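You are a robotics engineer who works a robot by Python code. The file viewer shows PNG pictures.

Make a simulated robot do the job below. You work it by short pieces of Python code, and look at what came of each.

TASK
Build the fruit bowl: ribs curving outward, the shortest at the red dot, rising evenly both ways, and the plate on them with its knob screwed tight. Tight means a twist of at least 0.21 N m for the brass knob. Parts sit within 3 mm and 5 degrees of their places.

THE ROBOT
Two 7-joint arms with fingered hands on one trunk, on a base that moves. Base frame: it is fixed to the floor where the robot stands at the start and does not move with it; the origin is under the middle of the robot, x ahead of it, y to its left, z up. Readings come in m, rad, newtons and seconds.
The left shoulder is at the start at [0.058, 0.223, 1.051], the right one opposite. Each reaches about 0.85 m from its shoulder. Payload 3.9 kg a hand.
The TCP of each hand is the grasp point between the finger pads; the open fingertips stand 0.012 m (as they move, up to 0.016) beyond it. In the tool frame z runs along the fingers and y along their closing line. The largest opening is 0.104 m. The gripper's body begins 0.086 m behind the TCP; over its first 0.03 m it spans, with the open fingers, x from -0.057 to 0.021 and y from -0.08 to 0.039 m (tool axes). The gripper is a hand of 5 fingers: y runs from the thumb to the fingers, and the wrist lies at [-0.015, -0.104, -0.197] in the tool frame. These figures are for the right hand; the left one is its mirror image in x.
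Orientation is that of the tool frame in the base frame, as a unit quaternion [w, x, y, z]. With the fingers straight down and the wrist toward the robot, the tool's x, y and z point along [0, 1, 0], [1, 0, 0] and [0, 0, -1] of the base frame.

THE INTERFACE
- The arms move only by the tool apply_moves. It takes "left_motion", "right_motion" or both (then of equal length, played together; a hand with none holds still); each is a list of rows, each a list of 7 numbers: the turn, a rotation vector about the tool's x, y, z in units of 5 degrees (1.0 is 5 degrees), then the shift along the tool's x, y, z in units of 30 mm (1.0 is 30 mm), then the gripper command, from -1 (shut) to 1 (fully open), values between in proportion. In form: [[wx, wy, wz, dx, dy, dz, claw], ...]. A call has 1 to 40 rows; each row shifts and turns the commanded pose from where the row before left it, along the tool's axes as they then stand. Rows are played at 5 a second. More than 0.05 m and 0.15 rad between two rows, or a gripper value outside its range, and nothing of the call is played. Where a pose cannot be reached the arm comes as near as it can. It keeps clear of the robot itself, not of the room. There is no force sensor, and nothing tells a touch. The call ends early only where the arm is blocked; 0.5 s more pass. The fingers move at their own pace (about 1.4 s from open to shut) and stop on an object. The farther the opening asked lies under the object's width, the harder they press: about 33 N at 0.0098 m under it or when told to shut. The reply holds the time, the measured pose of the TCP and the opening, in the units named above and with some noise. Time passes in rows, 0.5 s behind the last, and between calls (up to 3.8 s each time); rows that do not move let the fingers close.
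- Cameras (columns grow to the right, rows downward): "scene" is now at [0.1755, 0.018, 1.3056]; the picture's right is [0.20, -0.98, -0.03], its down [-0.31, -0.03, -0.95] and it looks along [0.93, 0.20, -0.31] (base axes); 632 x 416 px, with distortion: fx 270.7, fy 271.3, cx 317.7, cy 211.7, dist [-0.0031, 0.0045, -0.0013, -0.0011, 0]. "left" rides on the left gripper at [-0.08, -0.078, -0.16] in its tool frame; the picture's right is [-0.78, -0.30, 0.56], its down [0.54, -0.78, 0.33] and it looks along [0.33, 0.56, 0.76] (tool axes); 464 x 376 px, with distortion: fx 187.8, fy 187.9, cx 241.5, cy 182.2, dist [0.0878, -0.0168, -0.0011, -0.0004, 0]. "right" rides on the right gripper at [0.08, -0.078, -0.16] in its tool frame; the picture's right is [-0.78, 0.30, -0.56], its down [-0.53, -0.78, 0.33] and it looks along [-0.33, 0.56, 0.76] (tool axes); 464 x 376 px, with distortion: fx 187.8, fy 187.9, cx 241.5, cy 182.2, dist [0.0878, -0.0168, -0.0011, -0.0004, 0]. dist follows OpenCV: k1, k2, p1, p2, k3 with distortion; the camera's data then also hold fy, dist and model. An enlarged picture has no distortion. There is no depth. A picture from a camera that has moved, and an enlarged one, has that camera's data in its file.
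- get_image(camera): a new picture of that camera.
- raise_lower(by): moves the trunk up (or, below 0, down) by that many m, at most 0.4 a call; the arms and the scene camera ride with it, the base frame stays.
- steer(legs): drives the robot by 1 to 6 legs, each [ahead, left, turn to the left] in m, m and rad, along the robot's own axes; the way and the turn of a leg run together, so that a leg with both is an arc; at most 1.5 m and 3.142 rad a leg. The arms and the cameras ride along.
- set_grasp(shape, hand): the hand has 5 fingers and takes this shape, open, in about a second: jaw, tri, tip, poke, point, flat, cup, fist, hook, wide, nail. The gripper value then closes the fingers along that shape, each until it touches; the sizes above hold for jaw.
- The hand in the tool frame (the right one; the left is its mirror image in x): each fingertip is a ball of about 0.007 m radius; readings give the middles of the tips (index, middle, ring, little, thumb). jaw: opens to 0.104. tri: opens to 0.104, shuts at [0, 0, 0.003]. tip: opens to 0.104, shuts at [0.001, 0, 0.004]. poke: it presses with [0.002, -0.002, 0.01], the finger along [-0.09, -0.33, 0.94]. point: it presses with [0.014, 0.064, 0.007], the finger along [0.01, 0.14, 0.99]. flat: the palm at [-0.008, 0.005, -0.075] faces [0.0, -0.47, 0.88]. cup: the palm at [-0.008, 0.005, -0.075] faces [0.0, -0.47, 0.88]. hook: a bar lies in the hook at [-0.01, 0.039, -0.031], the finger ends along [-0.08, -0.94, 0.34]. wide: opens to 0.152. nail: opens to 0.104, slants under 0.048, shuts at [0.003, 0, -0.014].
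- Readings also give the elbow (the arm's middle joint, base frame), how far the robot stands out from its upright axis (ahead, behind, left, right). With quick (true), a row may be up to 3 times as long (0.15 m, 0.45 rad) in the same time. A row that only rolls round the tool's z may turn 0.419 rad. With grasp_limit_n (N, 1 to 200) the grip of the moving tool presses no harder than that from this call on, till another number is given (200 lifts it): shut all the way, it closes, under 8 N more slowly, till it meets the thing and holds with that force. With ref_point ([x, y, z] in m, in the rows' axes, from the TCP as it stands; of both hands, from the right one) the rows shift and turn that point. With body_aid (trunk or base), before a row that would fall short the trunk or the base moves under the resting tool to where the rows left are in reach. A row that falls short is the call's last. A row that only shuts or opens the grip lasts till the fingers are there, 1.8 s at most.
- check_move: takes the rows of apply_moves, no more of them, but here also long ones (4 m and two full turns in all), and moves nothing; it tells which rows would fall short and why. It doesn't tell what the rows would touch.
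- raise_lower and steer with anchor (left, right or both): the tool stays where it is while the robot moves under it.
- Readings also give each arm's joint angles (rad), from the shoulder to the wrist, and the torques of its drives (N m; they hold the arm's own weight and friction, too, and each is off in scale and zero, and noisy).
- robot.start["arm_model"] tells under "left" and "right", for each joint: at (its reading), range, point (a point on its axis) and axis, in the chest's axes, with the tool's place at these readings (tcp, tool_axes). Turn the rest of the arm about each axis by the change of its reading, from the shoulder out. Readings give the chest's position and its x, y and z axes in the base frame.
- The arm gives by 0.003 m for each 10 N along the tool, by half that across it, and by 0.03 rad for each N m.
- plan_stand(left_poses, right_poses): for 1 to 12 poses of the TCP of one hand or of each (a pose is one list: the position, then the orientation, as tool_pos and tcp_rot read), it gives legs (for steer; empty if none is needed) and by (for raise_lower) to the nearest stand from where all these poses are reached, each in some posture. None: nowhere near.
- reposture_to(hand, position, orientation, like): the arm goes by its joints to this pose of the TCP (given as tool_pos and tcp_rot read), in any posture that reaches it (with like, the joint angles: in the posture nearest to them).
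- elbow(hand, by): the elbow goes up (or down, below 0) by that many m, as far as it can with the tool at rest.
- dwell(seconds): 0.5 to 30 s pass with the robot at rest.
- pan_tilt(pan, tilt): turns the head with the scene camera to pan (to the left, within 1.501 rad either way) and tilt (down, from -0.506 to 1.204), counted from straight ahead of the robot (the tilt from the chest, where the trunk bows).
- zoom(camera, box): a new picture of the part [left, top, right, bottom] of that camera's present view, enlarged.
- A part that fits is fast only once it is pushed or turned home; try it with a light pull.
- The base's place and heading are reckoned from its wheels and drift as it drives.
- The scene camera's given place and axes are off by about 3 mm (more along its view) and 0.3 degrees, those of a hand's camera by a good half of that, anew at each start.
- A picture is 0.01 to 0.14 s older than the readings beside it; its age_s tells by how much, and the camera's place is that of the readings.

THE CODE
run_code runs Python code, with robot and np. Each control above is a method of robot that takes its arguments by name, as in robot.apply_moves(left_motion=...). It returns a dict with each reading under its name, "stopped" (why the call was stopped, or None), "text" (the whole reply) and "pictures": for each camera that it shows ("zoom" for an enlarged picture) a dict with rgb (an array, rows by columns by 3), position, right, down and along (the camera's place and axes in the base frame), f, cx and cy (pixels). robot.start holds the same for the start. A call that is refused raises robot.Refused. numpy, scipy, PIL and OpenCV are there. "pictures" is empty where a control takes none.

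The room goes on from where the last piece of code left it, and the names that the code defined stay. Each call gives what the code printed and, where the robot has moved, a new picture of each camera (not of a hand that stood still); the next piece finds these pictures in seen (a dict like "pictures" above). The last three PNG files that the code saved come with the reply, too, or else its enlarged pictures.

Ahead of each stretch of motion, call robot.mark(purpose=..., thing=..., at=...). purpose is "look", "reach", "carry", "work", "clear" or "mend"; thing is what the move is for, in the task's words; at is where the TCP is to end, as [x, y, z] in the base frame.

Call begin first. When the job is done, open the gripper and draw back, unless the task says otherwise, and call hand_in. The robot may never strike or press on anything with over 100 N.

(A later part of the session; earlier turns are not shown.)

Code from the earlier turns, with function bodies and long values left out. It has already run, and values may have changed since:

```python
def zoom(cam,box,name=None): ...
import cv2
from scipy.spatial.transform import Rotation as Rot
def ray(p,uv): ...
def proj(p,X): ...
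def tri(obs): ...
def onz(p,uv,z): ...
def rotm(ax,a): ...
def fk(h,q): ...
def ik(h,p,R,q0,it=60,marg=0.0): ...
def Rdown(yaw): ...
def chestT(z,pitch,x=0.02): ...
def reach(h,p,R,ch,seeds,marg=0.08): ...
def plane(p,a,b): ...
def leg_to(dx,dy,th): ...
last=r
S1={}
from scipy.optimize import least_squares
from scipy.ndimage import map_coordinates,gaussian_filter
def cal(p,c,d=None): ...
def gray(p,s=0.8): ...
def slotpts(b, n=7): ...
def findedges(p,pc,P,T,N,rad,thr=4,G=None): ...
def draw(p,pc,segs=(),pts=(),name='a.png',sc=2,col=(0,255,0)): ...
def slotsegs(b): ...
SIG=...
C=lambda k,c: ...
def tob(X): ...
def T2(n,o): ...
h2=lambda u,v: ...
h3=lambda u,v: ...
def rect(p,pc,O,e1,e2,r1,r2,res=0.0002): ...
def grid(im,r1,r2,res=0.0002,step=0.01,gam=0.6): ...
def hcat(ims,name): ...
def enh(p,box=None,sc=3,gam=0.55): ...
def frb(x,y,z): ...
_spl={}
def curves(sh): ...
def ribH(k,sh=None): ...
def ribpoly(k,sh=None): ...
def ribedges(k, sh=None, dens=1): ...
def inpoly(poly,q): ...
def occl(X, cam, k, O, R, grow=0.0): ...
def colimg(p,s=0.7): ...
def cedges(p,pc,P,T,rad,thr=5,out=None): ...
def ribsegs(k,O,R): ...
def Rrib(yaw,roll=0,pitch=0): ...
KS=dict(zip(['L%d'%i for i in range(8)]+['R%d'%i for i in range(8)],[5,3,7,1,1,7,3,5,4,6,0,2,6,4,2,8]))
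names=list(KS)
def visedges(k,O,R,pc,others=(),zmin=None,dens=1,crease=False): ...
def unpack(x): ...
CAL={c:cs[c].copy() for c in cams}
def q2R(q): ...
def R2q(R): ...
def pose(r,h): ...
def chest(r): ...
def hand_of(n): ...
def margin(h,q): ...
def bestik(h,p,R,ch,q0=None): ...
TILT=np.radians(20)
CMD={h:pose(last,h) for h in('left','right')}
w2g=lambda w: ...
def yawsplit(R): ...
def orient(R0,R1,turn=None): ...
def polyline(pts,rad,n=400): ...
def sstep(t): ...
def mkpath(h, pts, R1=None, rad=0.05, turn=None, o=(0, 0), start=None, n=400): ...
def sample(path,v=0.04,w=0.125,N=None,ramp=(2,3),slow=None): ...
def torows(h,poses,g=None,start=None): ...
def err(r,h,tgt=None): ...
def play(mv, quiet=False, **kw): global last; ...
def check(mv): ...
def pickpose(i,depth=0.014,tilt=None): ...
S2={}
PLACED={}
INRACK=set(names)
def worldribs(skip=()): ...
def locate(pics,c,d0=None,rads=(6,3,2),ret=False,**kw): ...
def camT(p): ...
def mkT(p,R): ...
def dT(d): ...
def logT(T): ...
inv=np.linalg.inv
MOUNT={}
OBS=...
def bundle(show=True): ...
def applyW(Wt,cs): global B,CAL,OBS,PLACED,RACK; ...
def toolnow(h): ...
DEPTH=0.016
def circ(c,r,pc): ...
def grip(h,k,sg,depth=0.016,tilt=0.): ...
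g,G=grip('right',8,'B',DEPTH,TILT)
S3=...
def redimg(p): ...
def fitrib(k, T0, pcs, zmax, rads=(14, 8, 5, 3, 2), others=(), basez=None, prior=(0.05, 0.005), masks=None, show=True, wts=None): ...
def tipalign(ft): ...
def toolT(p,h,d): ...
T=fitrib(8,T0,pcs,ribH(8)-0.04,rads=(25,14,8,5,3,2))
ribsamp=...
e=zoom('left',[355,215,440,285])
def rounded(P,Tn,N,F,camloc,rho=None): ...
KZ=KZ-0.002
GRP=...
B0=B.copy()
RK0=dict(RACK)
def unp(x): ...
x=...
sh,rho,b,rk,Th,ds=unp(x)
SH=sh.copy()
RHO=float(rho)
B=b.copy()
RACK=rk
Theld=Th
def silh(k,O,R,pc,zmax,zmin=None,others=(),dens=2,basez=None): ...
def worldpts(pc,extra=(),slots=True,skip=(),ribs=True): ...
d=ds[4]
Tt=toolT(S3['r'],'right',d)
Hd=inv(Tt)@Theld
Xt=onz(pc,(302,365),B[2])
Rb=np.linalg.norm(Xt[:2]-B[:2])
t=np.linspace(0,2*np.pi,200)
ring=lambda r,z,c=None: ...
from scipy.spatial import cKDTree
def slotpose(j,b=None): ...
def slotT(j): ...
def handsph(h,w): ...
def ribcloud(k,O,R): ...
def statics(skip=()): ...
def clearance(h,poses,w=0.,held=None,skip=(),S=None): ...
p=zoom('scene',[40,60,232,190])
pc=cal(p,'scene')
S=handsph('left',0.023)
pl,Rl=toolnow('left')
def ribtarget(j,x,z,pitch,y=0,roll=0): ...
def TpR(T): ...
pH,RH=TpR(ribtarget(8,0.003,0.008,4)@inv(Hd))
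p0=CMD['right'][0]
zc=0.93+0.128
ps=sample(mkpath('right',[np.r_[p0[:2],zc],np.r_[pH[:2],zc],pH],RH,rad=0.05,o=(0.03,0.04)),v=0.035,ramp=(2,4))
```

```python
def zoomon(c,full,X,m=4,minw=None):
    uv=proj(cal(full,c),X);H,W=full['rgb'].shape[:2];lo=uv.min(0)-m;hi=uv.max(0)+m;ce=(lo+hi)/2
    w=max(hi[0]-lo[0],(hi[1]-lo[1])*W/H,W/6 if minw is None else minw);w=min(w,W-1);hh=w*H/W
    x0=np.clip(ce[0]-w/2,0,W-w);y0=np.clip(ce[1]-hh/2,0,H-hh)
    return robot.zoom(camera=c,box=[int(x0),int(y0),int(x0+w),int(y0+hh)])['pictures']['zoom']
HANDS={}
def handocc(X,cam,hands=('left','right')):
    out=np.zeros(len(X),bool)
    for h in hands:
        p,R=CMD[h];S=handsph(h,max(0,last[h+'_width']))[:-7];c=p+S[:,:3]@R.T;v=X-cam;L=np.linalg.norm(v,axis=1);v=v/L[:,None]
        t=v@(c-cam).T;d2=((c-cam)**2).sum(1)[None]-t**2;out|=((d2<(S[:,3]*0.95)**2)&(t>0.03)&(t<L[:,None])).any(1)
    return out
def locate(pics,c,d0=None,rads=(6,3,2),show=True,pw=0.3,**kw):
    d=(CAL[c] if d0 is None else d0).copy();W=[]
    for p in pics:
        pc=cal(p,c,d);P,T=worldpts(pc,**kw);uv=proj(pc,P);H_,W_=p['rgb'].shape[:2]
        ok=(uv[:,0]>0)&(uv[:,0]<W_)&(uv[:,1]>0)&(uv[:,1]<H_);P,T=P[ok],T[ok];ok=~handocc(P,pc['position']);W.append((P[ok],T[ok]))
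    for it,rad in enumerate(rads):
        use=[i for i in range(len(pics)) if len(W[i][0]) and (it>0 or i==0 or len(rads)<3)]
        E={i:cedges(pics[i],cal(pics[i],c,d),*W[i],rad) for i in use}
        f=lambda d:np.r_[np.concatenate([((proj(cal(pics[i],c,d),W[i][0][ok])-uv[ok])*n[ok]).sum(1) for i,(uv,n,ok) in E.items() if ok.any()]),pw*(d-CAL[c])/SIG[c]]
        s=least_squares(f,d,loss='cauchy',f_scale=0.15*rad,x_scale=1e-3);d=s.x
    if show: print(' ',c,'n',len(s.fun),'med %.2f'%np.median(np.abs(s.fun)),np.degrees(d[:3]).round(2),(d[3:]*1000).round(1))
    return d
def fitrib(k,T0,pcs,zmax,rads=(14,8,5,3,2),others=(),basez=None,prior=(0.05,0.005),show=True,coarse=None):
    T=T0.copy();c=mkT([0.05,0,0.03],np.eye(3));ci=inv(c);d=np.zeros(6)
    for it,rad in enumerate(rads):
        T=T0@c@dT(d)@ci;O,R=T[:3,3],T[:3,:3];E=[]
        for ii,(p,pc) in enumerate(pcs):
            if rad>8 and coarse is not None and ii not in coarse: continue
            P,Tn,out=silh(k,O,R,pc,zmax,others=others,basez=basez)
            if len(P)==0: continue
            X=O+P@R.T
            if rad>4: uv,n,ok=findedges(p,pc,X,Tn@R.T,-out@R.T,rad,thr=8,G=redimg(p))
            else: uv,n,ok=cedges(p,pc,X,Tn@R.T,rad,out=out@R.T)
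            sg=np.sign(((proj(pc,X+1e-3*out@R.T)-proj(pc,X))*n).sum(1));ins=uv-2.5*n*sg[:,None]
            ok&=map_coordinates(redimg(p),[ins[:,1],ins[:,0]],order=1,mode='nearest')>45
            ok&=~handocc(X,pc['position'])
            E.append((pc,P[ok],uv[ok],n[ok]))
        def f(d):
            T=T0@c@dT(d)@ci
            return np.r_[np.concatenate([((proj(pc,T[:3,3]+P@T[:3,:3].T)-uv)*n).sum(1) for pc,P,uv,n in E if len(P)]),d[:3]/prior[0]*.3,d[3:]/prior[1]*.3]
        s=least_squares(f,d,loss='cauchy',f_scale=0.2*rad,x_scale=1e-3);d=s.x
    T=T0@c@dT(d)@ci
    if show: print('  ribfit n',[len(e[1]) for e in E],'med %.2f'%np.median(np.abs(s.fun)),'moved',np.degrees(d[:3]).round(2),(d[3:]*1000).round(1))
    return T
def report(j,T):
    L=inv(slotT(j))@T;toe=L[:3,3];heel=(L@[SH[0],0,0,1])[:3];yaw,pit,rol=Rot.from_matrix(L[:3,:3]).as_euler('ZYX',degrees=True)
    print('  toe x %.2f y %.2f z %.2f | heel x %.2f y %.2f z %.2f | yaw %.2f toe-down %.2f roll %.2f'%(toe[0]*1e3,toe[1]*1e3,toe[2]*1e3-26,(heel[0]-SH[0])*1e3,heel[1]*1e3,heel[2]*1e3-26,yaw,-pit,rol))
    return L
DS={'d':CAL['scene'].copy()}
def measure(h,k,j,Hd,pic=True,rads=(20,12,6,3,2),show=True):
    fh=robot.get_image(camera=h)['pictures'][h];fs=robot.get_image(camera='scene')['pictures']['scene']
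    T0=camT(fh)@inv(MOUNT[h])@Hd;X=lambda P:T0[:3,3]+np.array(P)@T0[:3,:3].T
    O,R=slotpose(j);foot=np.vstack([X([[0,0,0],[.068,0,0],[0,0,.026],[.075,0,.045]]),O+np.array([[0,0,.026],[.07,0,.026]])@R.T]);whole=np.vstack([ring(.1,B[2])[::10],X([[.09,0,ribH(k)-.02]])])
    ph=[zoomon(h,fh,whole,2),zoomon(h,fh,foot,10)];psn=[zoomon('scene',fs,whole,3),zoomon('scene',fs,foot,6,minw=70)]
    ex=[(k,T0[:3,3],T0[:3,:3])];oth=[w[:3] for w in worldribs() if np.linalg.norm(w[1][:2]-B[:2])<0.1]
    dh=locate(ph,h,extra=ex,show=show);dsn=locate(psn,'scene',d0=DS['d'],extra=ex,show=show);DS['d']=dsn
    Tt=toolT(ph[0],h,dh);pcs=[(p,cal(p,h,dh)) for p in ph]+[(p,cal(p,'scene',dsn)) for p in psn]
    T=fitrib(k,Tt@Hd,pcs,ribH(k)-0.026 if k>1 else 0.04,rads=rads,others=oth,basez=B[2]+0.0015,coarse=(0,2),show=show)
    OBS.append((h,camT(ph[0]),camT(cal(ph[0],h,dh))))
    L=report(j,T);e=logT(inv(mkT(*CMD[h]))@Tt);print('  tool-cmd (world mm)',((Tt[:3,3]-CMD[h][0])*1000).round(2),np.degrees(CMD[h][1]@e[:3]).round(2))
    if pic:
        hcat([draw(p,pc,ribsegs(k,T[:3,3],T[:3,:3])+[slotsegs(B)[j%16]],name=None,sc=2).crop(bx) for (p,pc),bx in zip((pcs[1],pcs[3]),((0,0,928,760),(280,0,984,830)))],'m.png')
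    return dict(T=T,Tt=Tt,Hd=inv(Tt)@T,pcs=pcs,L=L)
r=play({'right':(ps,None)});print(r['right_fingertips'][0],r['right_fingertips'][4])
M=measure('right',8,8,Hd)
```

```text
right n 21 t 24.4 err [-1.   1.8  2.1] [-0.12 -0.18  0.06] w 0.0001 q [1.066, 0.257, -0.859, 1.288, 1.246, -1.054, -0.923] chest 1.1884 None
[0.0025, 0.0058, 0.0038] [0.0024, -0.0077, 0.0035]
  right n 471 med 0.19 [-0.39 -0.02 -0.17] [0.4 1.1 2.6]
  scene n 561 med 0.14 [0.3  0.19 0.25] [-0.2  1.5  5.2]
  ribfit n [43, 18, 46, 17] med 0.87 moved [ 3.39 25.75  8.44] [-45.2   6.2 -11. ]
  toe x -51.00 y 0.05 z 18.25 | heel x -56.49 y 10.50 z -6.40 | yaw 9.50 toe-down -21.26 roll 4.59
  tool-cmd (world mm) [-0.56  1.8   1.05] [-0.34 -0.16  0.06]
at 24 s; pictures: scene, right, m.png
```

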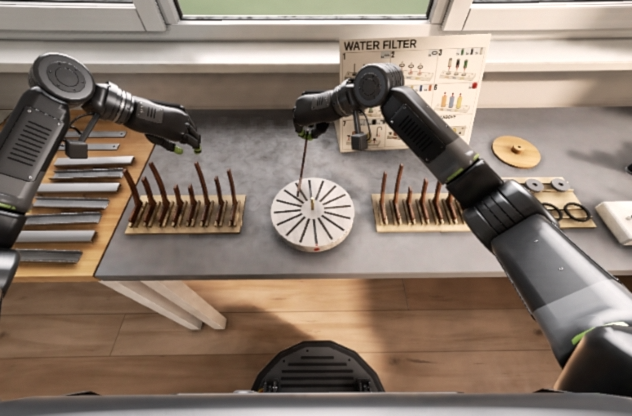

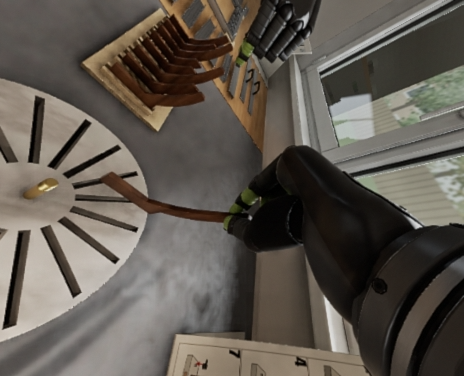

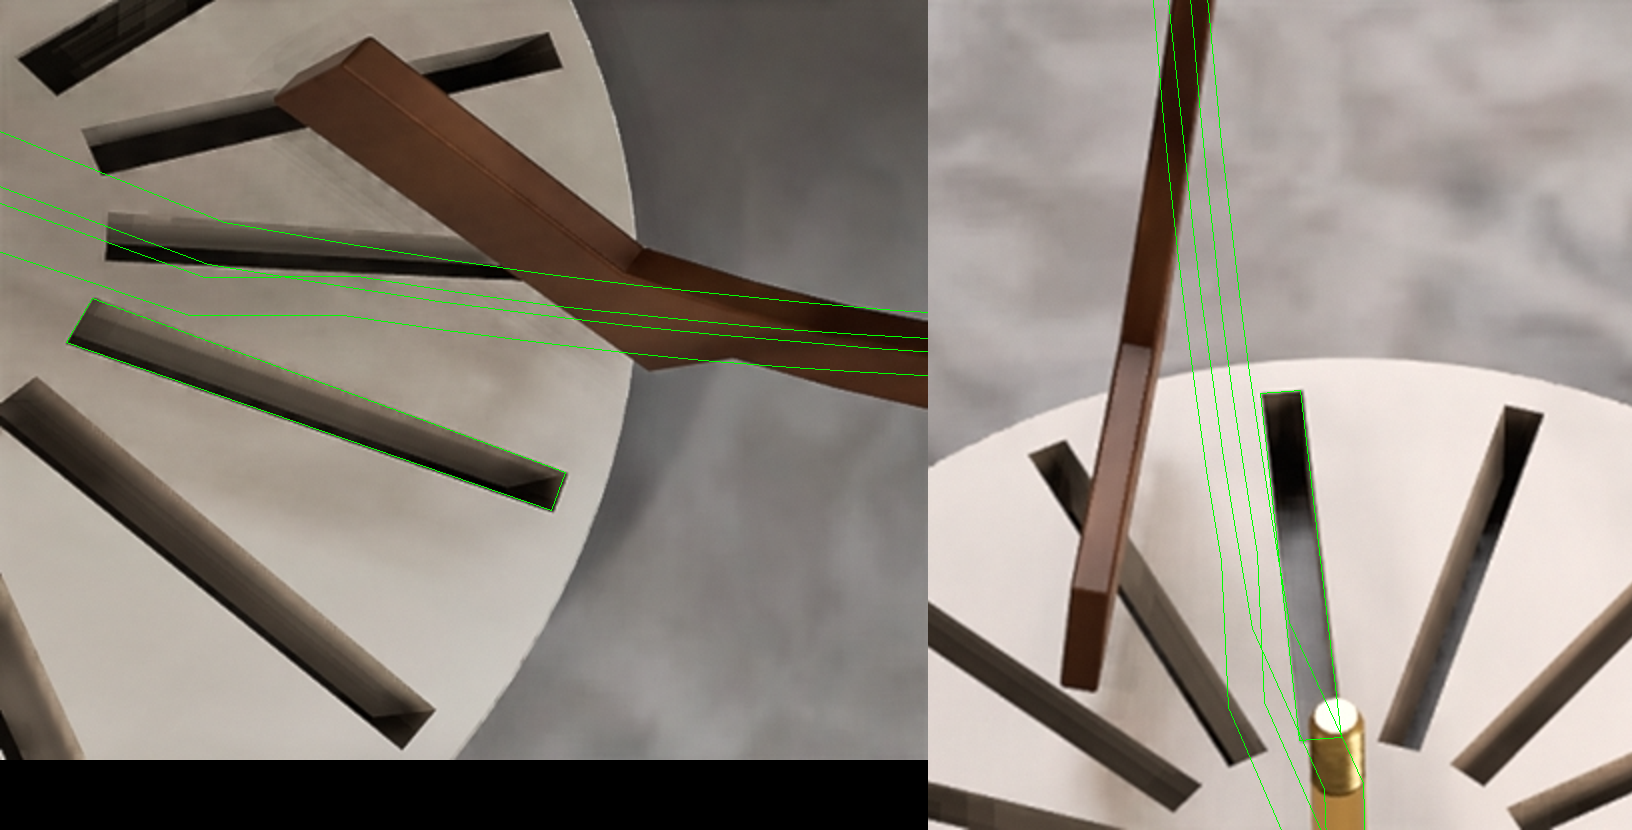

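```python
from scipy.optimize import minimize
def ribinner(k):
    ci,co=curves(SH);z=np.linspace(.028,max(.04,ribH(k)-.03),14)
    a=np.array([(x_,z_) for x_ in np.linspace(.002,.066,9) for z_ in(.002,.013,.024)]);u=np.vstack([np.c_[ci(z)+.002,z],np.c_[co(z)-.002,z]])
    p=np.vstack([a,u]);return np.c_[p[:,0],0*p[:,0],p[:,1]]
def coarse(h,k,Tt,Hd,fulls,rng_=(16,16,16)):
    # search turns about the pinch
    m=np.array([0.001*(1 if h=='right' else -1),-0.0005,0.004]);P=ribinner(k);Pt=Hd[:3,3]+P@Hd[:3,:3].T-m
    g_=np.stack(np.meshgrid(*[np.arange(-a,a+.1,1.) for a in rng_],indexing='ij'),-1).reshape(-1,3);Q=Rot.from_rotvec(np.radians(g_)).as_matrix()
    X=Tt[:3,3]+(np.einsum('nij,pj->npi',Q,Pt)+m)@Tt[:3,:3].T;sc=0
    for p,pc in fulls:
        f=cv2.GaussianBlur(p['rgb'].astype(np.float32),(0,0),0.6);im=cv2.GaussianBlur(np.clip(((f[...,0]-f[...,1])/(f.sum(2)+25)-0.04)/0.06,0,1),(0,0),1.0)
        uv=proj(pc,X.reshape(-1,3));sc=sc+map_coordinates(im,[uv[:,1],uv[:,0]],order=1).reshape(len(Q),-1).mean(1)
    i=(sc-0.0015*np.linalg.norm(g_,axis=1)).argmax();print('  coarse',g_[i],round(float(sc[i]),2));return mkT(m-Q[i]@m,Q[i])@Hd
def search(h,k,Hd,rng_=(16,16,16)):
    fh=robot.get_image(camera=h)['pictures'][h];fs=robot.get_image(camera='scene')['pictures']['scene'];Tt=camT(fh)@inv(MOUNT[h]);T0=Tt@Hd
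    c=(T0@[.05,0,.04,1])[:3];box=c+0.075*np.array([[1,0,0],[-1,0,0],[0,1,0],[0,-1,0],[0,0,1],[0,0,-.7]]);ps_=zoomon('scene',fs,box)
    return coarse(h,k,Tt,Hd,[(fh,cal(fh,h)),(ps_,cal(ps_,'scene',DS['d']))],rng_)
Hn=inv(mkT(*grip('right',8,'B',DEPTH,TILT)));OBS.pop()
Hd2=search('right',8,Hn)
M=measure('right',8,8,Hd2)
def inhand(h,M,Hn):
    ft=np.array(last[h+'_fingertips'])[[0,4]]
    print('  in hand: turn',np.degrees(Rot.from_matrix(M['Hd'][:3,:3]@Hn[:3,:3].T).as_rotvec()).round(2),'pinch',((inv(M['Hd'])@np.r_[ft.mean(0),1])[:3]*1000).round(1),'nominal',((inv(Hn)@[0,-.0004,.004,1])[:3]*1000).round(1))
inhand('right',M,Hn)
```

```text
coarse [ 2. -2.  1.] 1.86
  right n 482 med 0.19 [-0.4  -0.1  -0.19] [0.9 1.  2.5]
  scene n 582 med 0.11 [0.24 0.21 0.25] [-0.4  0.8  5.2]
  ribfit n [142, 104, 145, 103] med 0.20 moved [-1.19  0.48 -1.84] [-0.5 -0.2  1. ]
  toe x 2.95 y 36.21 z 12.22 | heel x 1.15 y 20.97 z 15.28 | yaw -12.97 toe-down 2.57 roll 7.47
  tool-cmd (world mm) [-0.52  1.75  1.32] [-0.38 -0.09  0.07]
  in hand: turn [ 3.71 -1.53  2.36] pinch [ 93.7  -0.8 122.8] nominal [ 96.4   0.  124. ]
at 24 s; pictures: m.png
```

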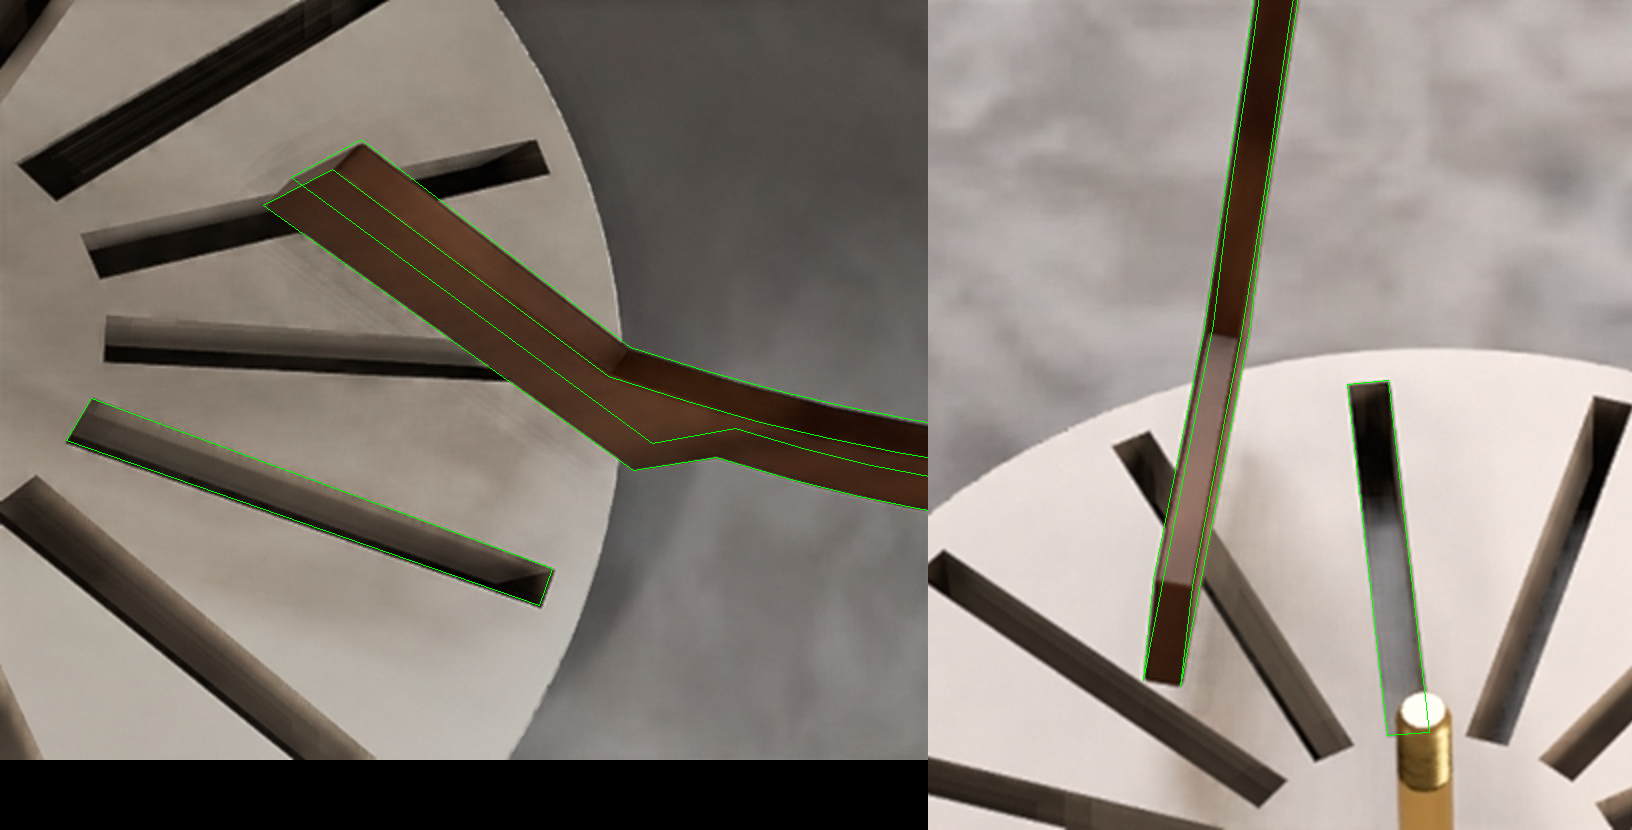

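```python
def cmdfor(h,M,Trib): return TpR(Trib@inv(M['T'])@mkT(*CMD[h]))
def ribmove(h,M,targets,v=0.01,w=0.06,ramp=(1,2),hold=0):
    ps=[];st=CMD[h]
    for Tr in targets:
        p,R=cmdfor(h,M,Tr);ps+=sample(mkpath(h,[p],R,start=st,n=30),v=v,w=w,ramp=ramp) if np.linalg.norm(p-st[0])>1e-6 else [(p,R)];st=(p,R)
    return ps+[ps[-1]]*hold
ps=ribmove('right',M,[ribtarget(8,0.003,0.005,4)]);print(robot.check_move(right_motion=torows('right',ps))['text'].split('\n')[0])
r=play({'right':(ps,None)});print(r['right_fingertips'][0],r['right_fingertips'][4])
M=measure('right',8,8,search('right',8,M['Hd'],(6,4,6)));inhand('right',M,Hn)
r=robot.dwell(seconds=1.0);last=r;print(r['clock'],r['right_fingertips'][0],r['right_fingertips'][4])
M=measure('right',8,8,M['Hd']);inhand('right',M,Hn)
```

```text
every row is in reach
right n 6 t 26.6 err [-1.9  0.5  1.2] [0.09 0.21 0.14] w 0.0001 q [1.155, 0.199, -0.888, 1.126, 1.354, -1.199, -1.204] chest 1.1883 None
[0.0008, 0.0064, 0.0038] [0.0012, -0.0077, 0.0022]
  coarse [1. 0. 1.] 1.87
  right n 583 med 0.19 [-0.26 -0.09 -0.21] [-0.6  1.1  1. ]
  scene n 565 med 0.14 [0.25 0.18 0.23] [-0.1  0.9  5.1]
  ribfit n [140, 102, 144, 100] med 0.23 moved [0.88 0.12 1.09] [0.4 0.7 0.3]
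  toe x 1.99 y -1.10 z 6.14 | heel x 1.85 y -1.30 z 10.43 | yaw -0.17 toe-down 3.62 roll 0.41
  tool-cmd (world mm) [-2.04 -0.43  1.37] [-0.16  0.05  0.11]
  in hand: turn [ 3.53 -1.4   2.61] pinch [ 94.3  -0.6 123.7] nominal [ 96.4   0.  124. ]
27.6 [0.0008, 0.0064, 0.0038] [0.0012, -0.0077, 0.0022]
  right n 602 med 0.19 [-0.21 -0.1  -0.14] [-1.1  1.5  1.5]
  scene n 558 med 0.14 [0.27 0.15 0.25] [0.4 1.2 5.1]
  ribfit n [141, 100, 144, 102] med 0.23 moved [ 0.02 -0.11  0.01] [-0.1 -0.2  0.7]
  toe x 2.06 y -1.29 z 5.61 | heel x 1.92 y -1.51 z 9.94 | yaw -0.18 toe-down 3.65 roll 0.50
  tool-cmd (world mm) [-1.72 -0.65  0.14] [-0.08  0.12  0.09]
  in hand: turn [ 3.51 -1.51  2.6 ] pinch [ 94.6  -0.4 122.9] nominal [ 96.4   0.  124. ]
at 28 s; pictures: scene, right, m.png
```

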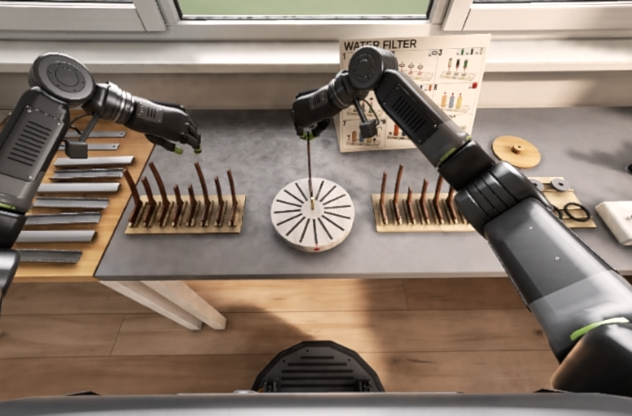

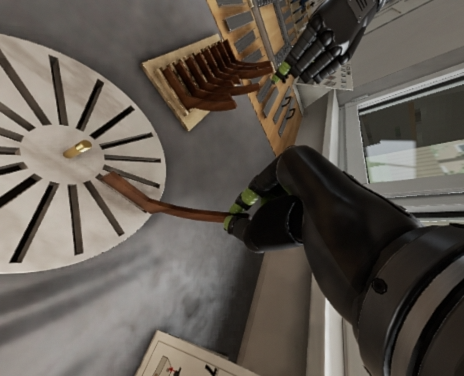

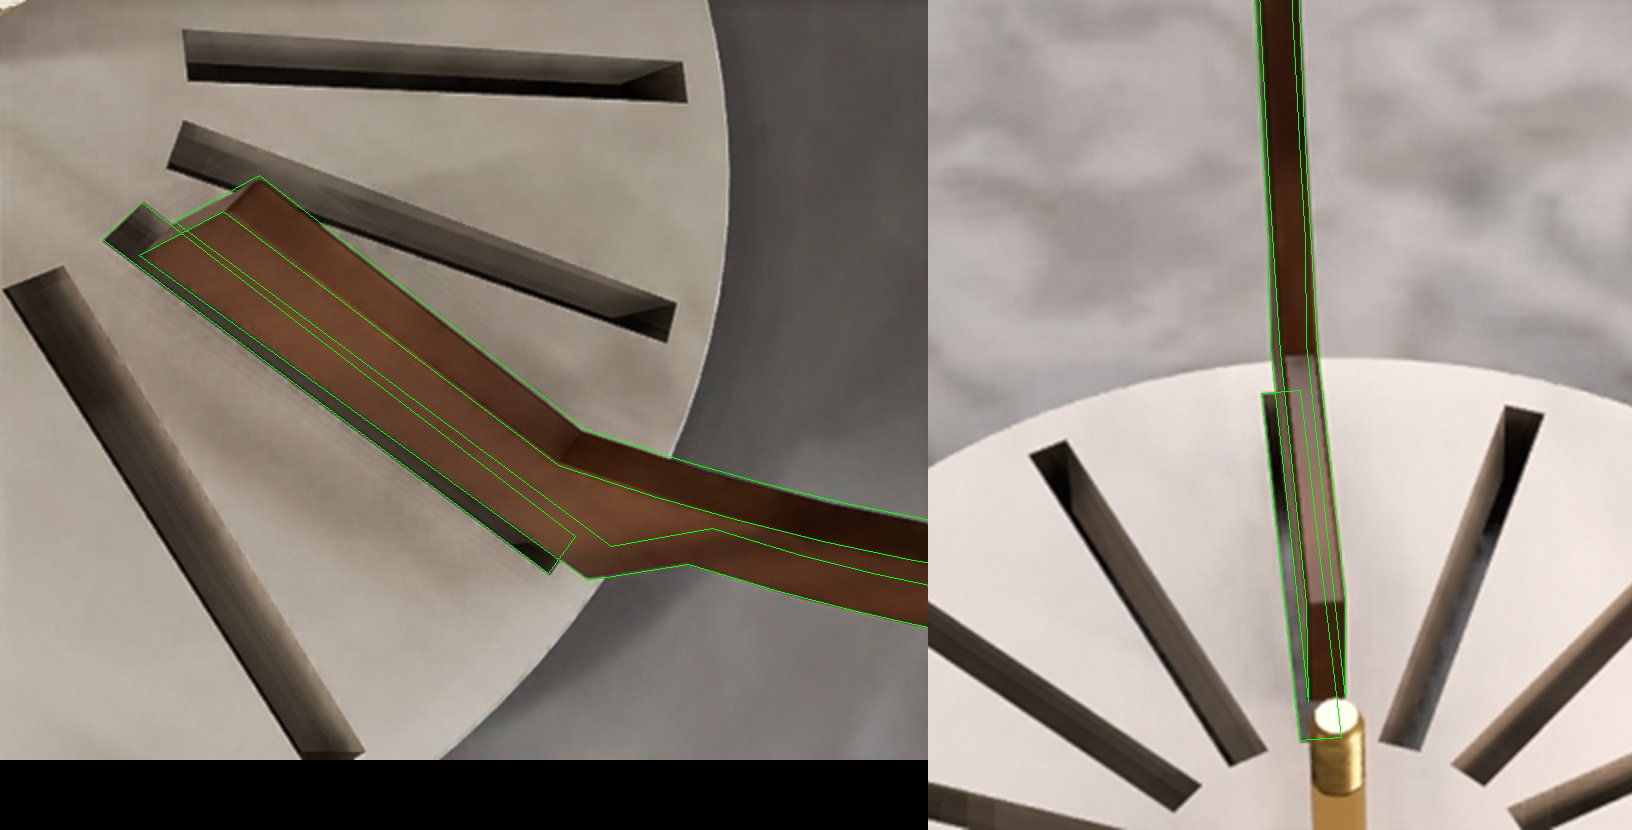

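```python
def joint(h,k,T0,ph,psn,dh,dsn,zmax,oth,basez,rads=(2.5,2)):
    c=mkT([0.035,0,0.01],np.eye(3));ci=inv(c);x=np.r_[np.zeros(6),dh,dsn];ex=[(k,T0[:3,3],T0[:3,:3])];allp=[(p,h,0) for p in ph]+[(p,'scene',1) for p in psn];W=[];Sx=[]
    for p,cn,i in allp:
        pc=cal(p,cn,x[6+6*i:12+6*i]);P,T=worldpts(pc,extra=ex);uv=proj(pc,P);H_,W_=p['rgb'].shape[:2]
        ok=(uv[:,0]>0)&(uv[:,0]<W_)&(uv[:,1]>0)&(uv[:,1]<H_)&(np.linalg.norm(P[:,:2]-B[:2],axis=1)<0.16);P,T=P[ok],T[ok];ok=~handocc(P,pc['position']);W.append((P[ok],T[ok]))
        P,Tn,out=silh(k,T0[:3,3],T0[:3,:3],pc,zmax,others=oth,basez=basez);ok=~handocc(T0[:3,3]+P@T0[:3,:3].T,pc['position']);Sx.append((P[ok],Tn[ok],out[ok]))
    for rad in rads:
        T=T0@c@dT(x[:6])@ci;O,R=T[:3,3],T[:3,:3];E=[]
        for (p,cn,i),(P,Tw),(Pr,Tn,out) in zip(allp,W,Sx):
            pc=cal(p,cn,x[6+6*i:12+6*i]);uv,n,ok=cedges(p,pc,P,Tw,rad);a=(P[ok],uv[ok],n[ok])
            if len(Pr): uv,n,ok=cedges(p,pc,O+Pr@R.T,Tn@R.T,rad);b_=(Pr[ok],uv[ok],n[ok],np.where(Pr[ok][:,2]<0.03,1.0,0.5))
            else: b_=(np.zeros((0,3)),np.zeros((0,2)),np.zeros((0,2)),np.zeros(0))
            E.append((a,b_))
        def f(x):
            T=T0@c@dT(x[:6])@ci;o=[]
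            for (p,cn,i),(a,b_) in zip(allp,E):
                pc=cal(p,cn,x[6+6*i:12+6*i])
                if len(a[0]):o.append(((proj(pc,a[0])-a[1])*a[2]).sum(1))
                if len(b_[0]):o.append(b_[3]*((proj(pc,T[:3,3]+b_[0]@T[:3,:3].T)-b_[1])*b_[2]).sum(1))
            return np.r_[np.concatenate(o),0.6*(x[6:12]-CAL[h])/SIG[h],1.0*(x[12:]-CAL['scene'])/SIG['scene'],x[:3]/0.2,x[3:6]/0.02]
        s=least_squares(f,x,loss='cauchy',f_scale=0.35,x_scale=1e-3,max_nfev=12);x=s.x
    J=s.jac;cov=np.linalg.inv(J.T@J)*0.25**2
    print('  joint n',[len(e[1][0]) for e in E],'med %.2f'%np.median(np.abs(s.fun)),'sd mm',(np.sqrt(np.diag(cov))[3:6]*1000).round(2),'cam',np.degrees(x[6:9]).round(2),(x[9:12]*1000).round(1),np.degrees(x[12:15]).round(2),(x[15:18]*1000).round(1))
    return T0@c@dT(x[:6])@ci,x[6:12],x[12:18]
def measure(h,k,j,Hd,pic=True,rads=(12,6,3),show=False):
    fh=robot.get_image(camera=h)['pictures'][h];fs=robot.get_image(camera='scene')['pictures']['scene']
    T0=camT(fh)@inv(MOUNT[h])@Hd;X=lambda P:T0[:3,3]+np.array(P)@T0[:3,:3].T
    O,R=slotpose(j);foot=np.vstack([X([[0,0,0],[.068,0,0],[0,0,.026],[.075,0,.045]]),O+np.array([[0,0,.026],[.07,0,.026]])@R.T]);whole=np.vstack([ring(.1,B[2])[::10],X([[.09,0,ribH(k)-.02]])])
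    ph=[zoomon(h,fh,whole,2),zoomon(h,fh,foot,10)];psn=[zoomon('scene',fs,whole,3),zoomon('scene',fs,foot,6,minw=85)]
    ex=[(k,T0[:3,3],T0[:3,:3])];oth=[w[:3] for w in worldribs() if np.linalg.norm(w[1][:2]-B[:2])<0.1]
    dh=locate(ph,h,extra=ex,show=show);dsn=locate(psn,'scene',d0=DS['d'],extra=ex,show=show)
    Tt=toolT(ph[0],h,dh);pcs=[(p,cal(p,h,dh)) for p in ph]+[(p,cal(p,'scene',dsn)) for p in psn];zm=max(ribH(k)-0.026,0.04)
    T=fitrib(k,Tt@Hd,pcs,zm,rads=rads,others=oth,basez=B[2]+0.0015,coarse=(0,2),show=show)
    T,dh,dsn=joint(h,k,T,ph,psn,dh,dsn,zm,oth,B[2]+0.0015);DS['d']=dsn
    Tt=toolT(ph[0],h,dh);pcs=[(p,cal(p,h,dh)) for p in ph]+[(p,cal(p,'scene',dsn)) for p in psn]
    OBS.append((h,camT(ph[0]),camT(cal(ph[0],h,dh))))
    L=report(j,T);e=logT(inv(mkT(*CMD[h]))@Tt);print('  tool-cmd (world mm)',((Tt[:3,3]-CMD[h][0])*1000).round(2),np.degrees(CMD[h][1]@e[:3]).round(2))
    if pic:
        hcat([draw(p,pc,ribsegs(k,T[:3,3],T[:3,:3])+[slotsegs(B)[j%16]],name=None,sc=2).crop(bx) for (p,pc),bx in zip((pcs[1],pcs[3]),((0,0,928,760),(280,0,984,830)))],'m.png')
    return dict(T=T,Tt=Tt,Hd=inv(Tt)@T,pcs=pcs,L=L)
M=measure('right',8,8,M['Hd'],pic=False)
ps=ribmove('right',M,[ribtarget(8,0.003,0.0015,4)],hold=1)
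r=play({'right':(ps,None)})
M=measure('right',8,8,M['Hd']);inhand('right',M,Hn)
```

```text
joint n [141, 101, 144, 112] med 0.13 sd mm [0.04 0.02 0.08] cam [ 0.02 -0.02  0.02] [-1.5  2.8  1.3] [0.2  0.2  0.24] [-0.3  0.2  4.9]
  toe x 2.13 y -1.16 z 5.31 | heel x 2.02 y -1.39 z 9.24 | yaw -0.20 toe-down 3.32 roll 0.59
  tool-cmd (world mm) [-1.54 -1.16 -0.07] [0.18 0.18 0.17]
right n 3 t 28.3 err [-2.1 -0.8  2. ] [-0.07  0.02 -0.08] w 0.0001 q [1.15, 0.199, -0.899, 1.14, 1.335, -1.189, -1.197] chest 1.1883 None
  joint n [140, 98, 139, 105] med 0.12 sd mm [0.03 0.02 0.08] cam [ 0.1  -0.02  0.18] [-0.1  3.3  3.3] [0.23 0.22 0.24] [-0.6  0.5  5. ]
  toe x 4.05 y -3.21 z 1.05 | heel x 3.85 y -1.92 z 6.11 | yaw 1.09 toe-down 4.27 roll -0.72
  tool-cmd (world mm) [-1.38 -1.27 -0.3 ] [0.08 0.19 0.02]
  in hand: turn [ 3.79 -1.51  1.3 ] pinch [ 93.8  -0.8 123.3] nominal [ 96.4   0.  124. ]
at 28 s; pictures: scene, m.png
```

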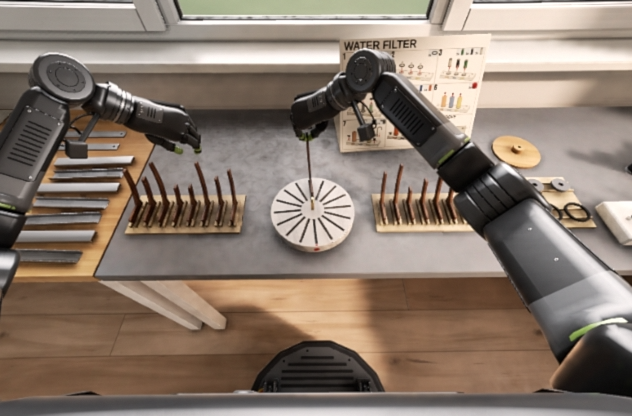

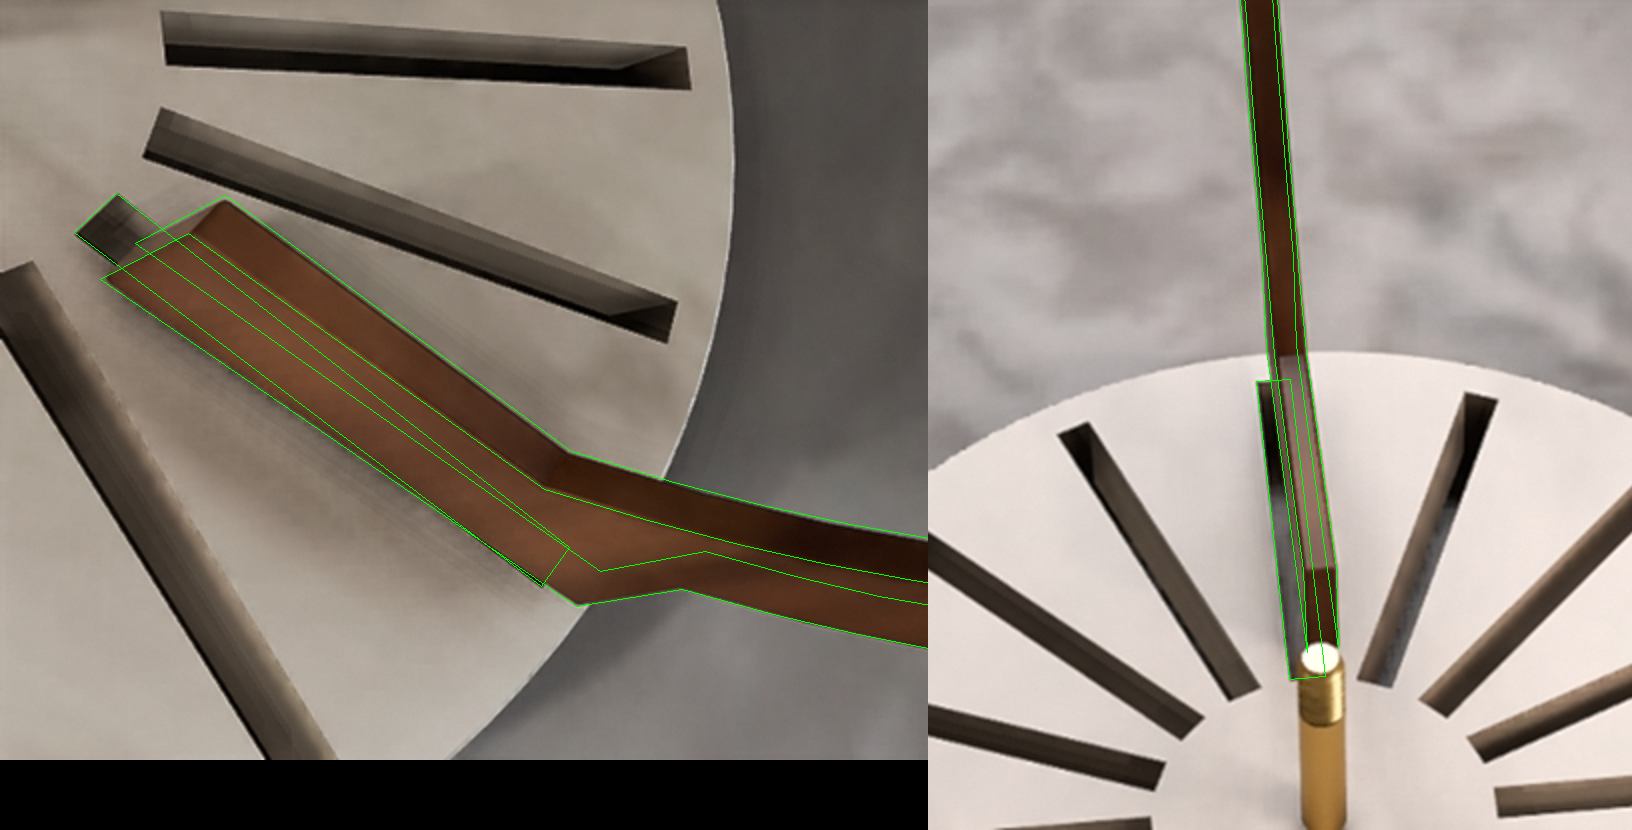

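```python
print(last['right_fingertips'][0],last['right_fingertips'][4],last['right_width'])
for i in range(2):
    r=play({'right':([CMD['right']]*2,None)},quiet=True);print(r['clock'],r['right_fingertips'][0],r['right_fingertips'][4],r['right_width'])
    M=measure('right',8,8,M['Hd'],pic=False);inhand('right',M,Hn)
a=zoom('right',[215,190,270,240]);enh(a,None,2,0.6).save('z0.png')
a=zoom('scene',[290,105,335,150]);enh(a,None,2,0.6).save('z1.png')
a=zoom('left',[200,60,330,170]);enh(a,None,2,0.6).save('z2.png')
```

```text
[0.0008, 0.0064, 0.0038] [0.0012, -0.0077, 0.0022] 0.0001
28.7 [0.0008, 0.0064, 0.0038] [0.0012, -0.0077, 0.0022] 0.0001
  joint n [138, 99, 141, 107] med 0.11 sd mm [0.03 0.02 0.08] cam [ 0.05 -0.02  0.13] [0.  3.1 3.3] [0.22 0.22 0.24] [-0.6  0.4  4.9]
  toe x 4.20 y -3.77 z 1.02 | heel x 3.99 y -2.38 z 6.17 | yaw 1.17 toe-down 4.35 roll -0.79
  tool-cmd (world mm) [-1.44 -1.53 -0.2 ] [0.02 0.15 0.01]
  in hand: turn [ 3.77 -1.54  1.21] pinch [ 93.8  -0.8 123.4] nominal [ 96.4   0.  124. ]
29.2 [0.0008, 0.0064, 0.0038] [0.0012, -0.0077, 0.0022] 0.0001
  joint n [140, 99, 140, 107] med 0.11 sd mm [0.03 0.02 0.08] cam [ 0.05 -0.03  0.15] [0.1 3.2 3.4] [0.22 0.22 0.24] [-0.6  0.4  4.9]
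  toe x 4.20 y -3.86 z 1.08 | heel x 4.00 y -2.48 z 6.18 | yaw 1.17 toe-down 4.30 roll -0.78
  tool-cmd (world mm) [-1.39 -1.66 -0.25] [0.02 0.17 0.  ]
  in hand: turn [ 3.75 -1.51  1.21] pinch [ 93.8  -0.8 123.3] nominal [ 96.4   0.  124. ]
at 29 s; pictures: scene, z0.png, z1.png, z2.png
```

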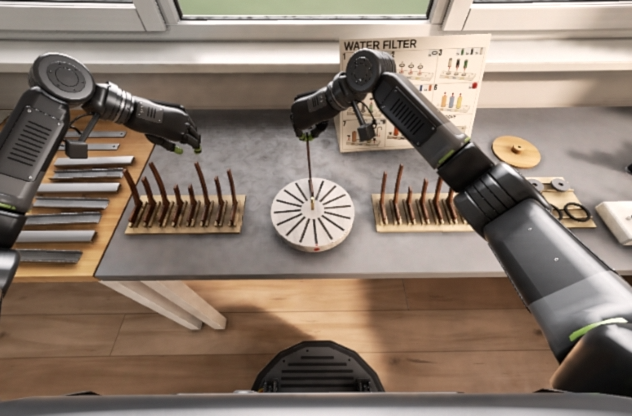

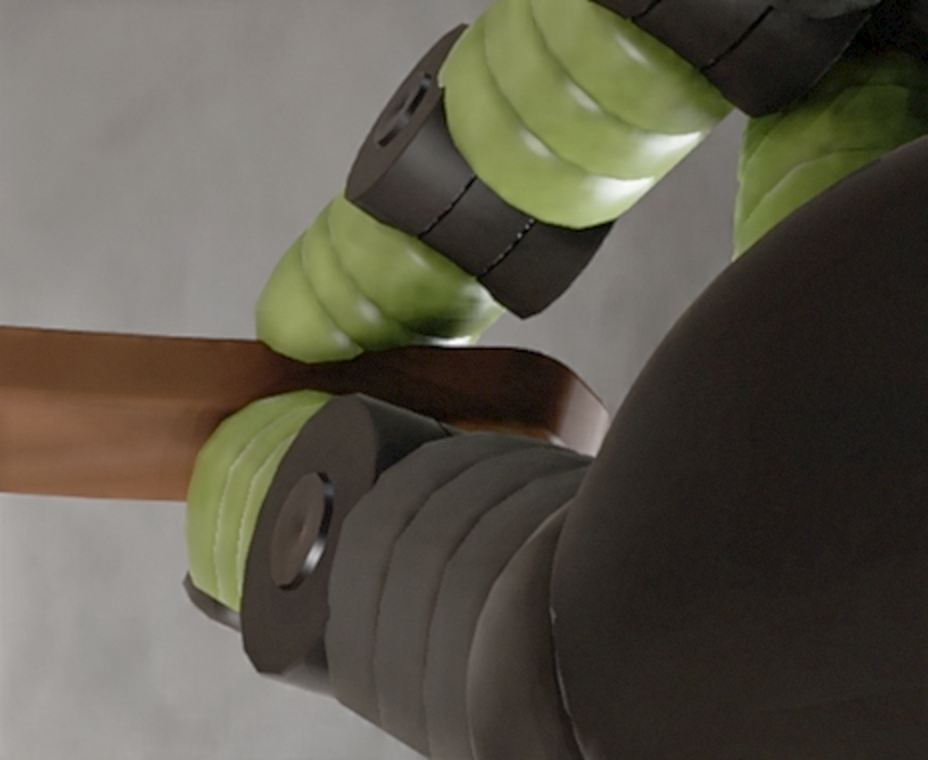

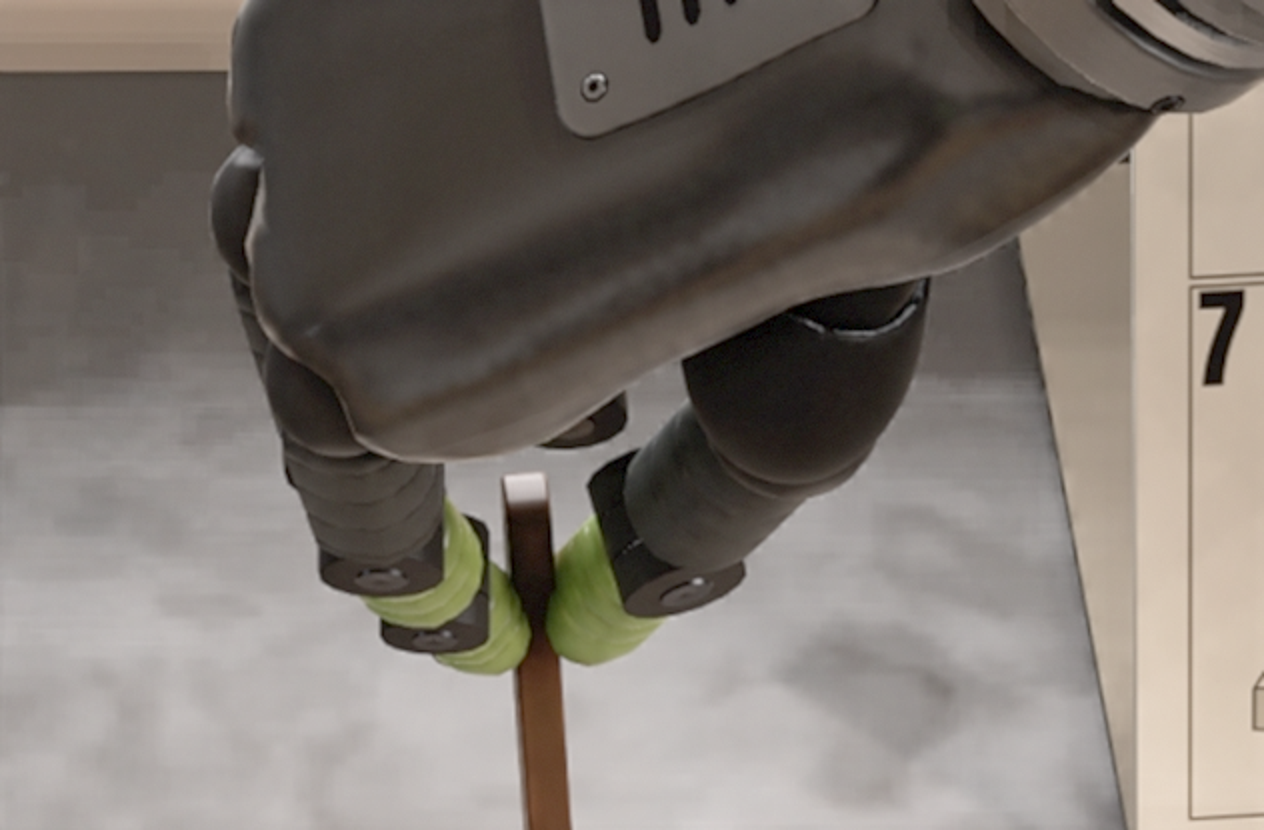

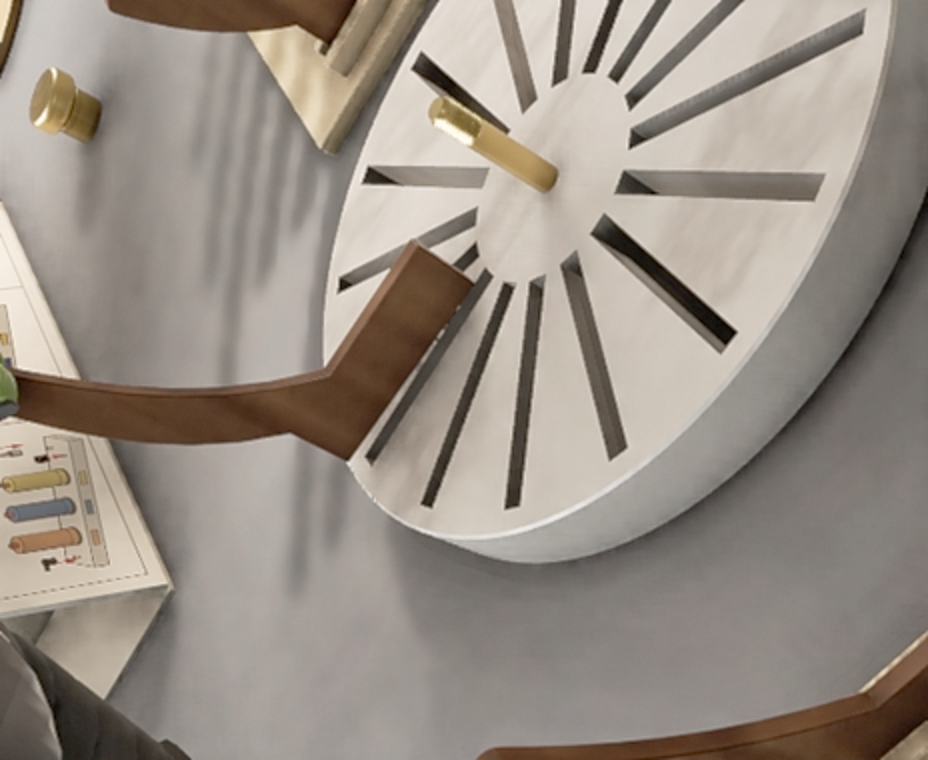

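```python
ps=ribmove('right',M,[ribtarget(8,0.003,0.001,4)],v=0.002,hold=2)
r=play({'right':(ps,None)});print(r['right_fingertips'][0],r['right_fingertips'][4])
M=measure('right',8,8,M['Hd']);inhand('right',M,Hn)
```

```text
right n 4 t 30.1 err [-0.  -0.9  1.8] [-0.12 -0.3   0.13] w 0.0001 q [1.141, 0.201, -0.894, 1.148, 1.33, -1.173, -1.18] chest 1.1883 None
[0.0008, 0.0064, 0.0038] [0.0012, -0.0077, 0.0022]
  joint n [139, 92, 140, 111] med 0.15 sd mm [0.03 0.02 0.08] cam [-0.09 -0.01  0.03] [-1.1  2.7  3.2] [0.39 0.18 0.23] [0.  2.5 5.4]
  toe x 4.50 y 1.04 z 0.79 | heel x 4.31 y 1.23 z 5.98 | yaw 0.16 toe-down 4.38 roll 0.12
  tool-cmd (world mm) [-0.59 -0.79  0.06] [ 0.1  -0.22  0.13]
  in hand: turn [ 3.76 -1.51  1.16] pinch [ 93.8  -0.8 123.3] nominal [ 96.4   0.  124. ]
at 30 s; pictures: scene, m.png
```

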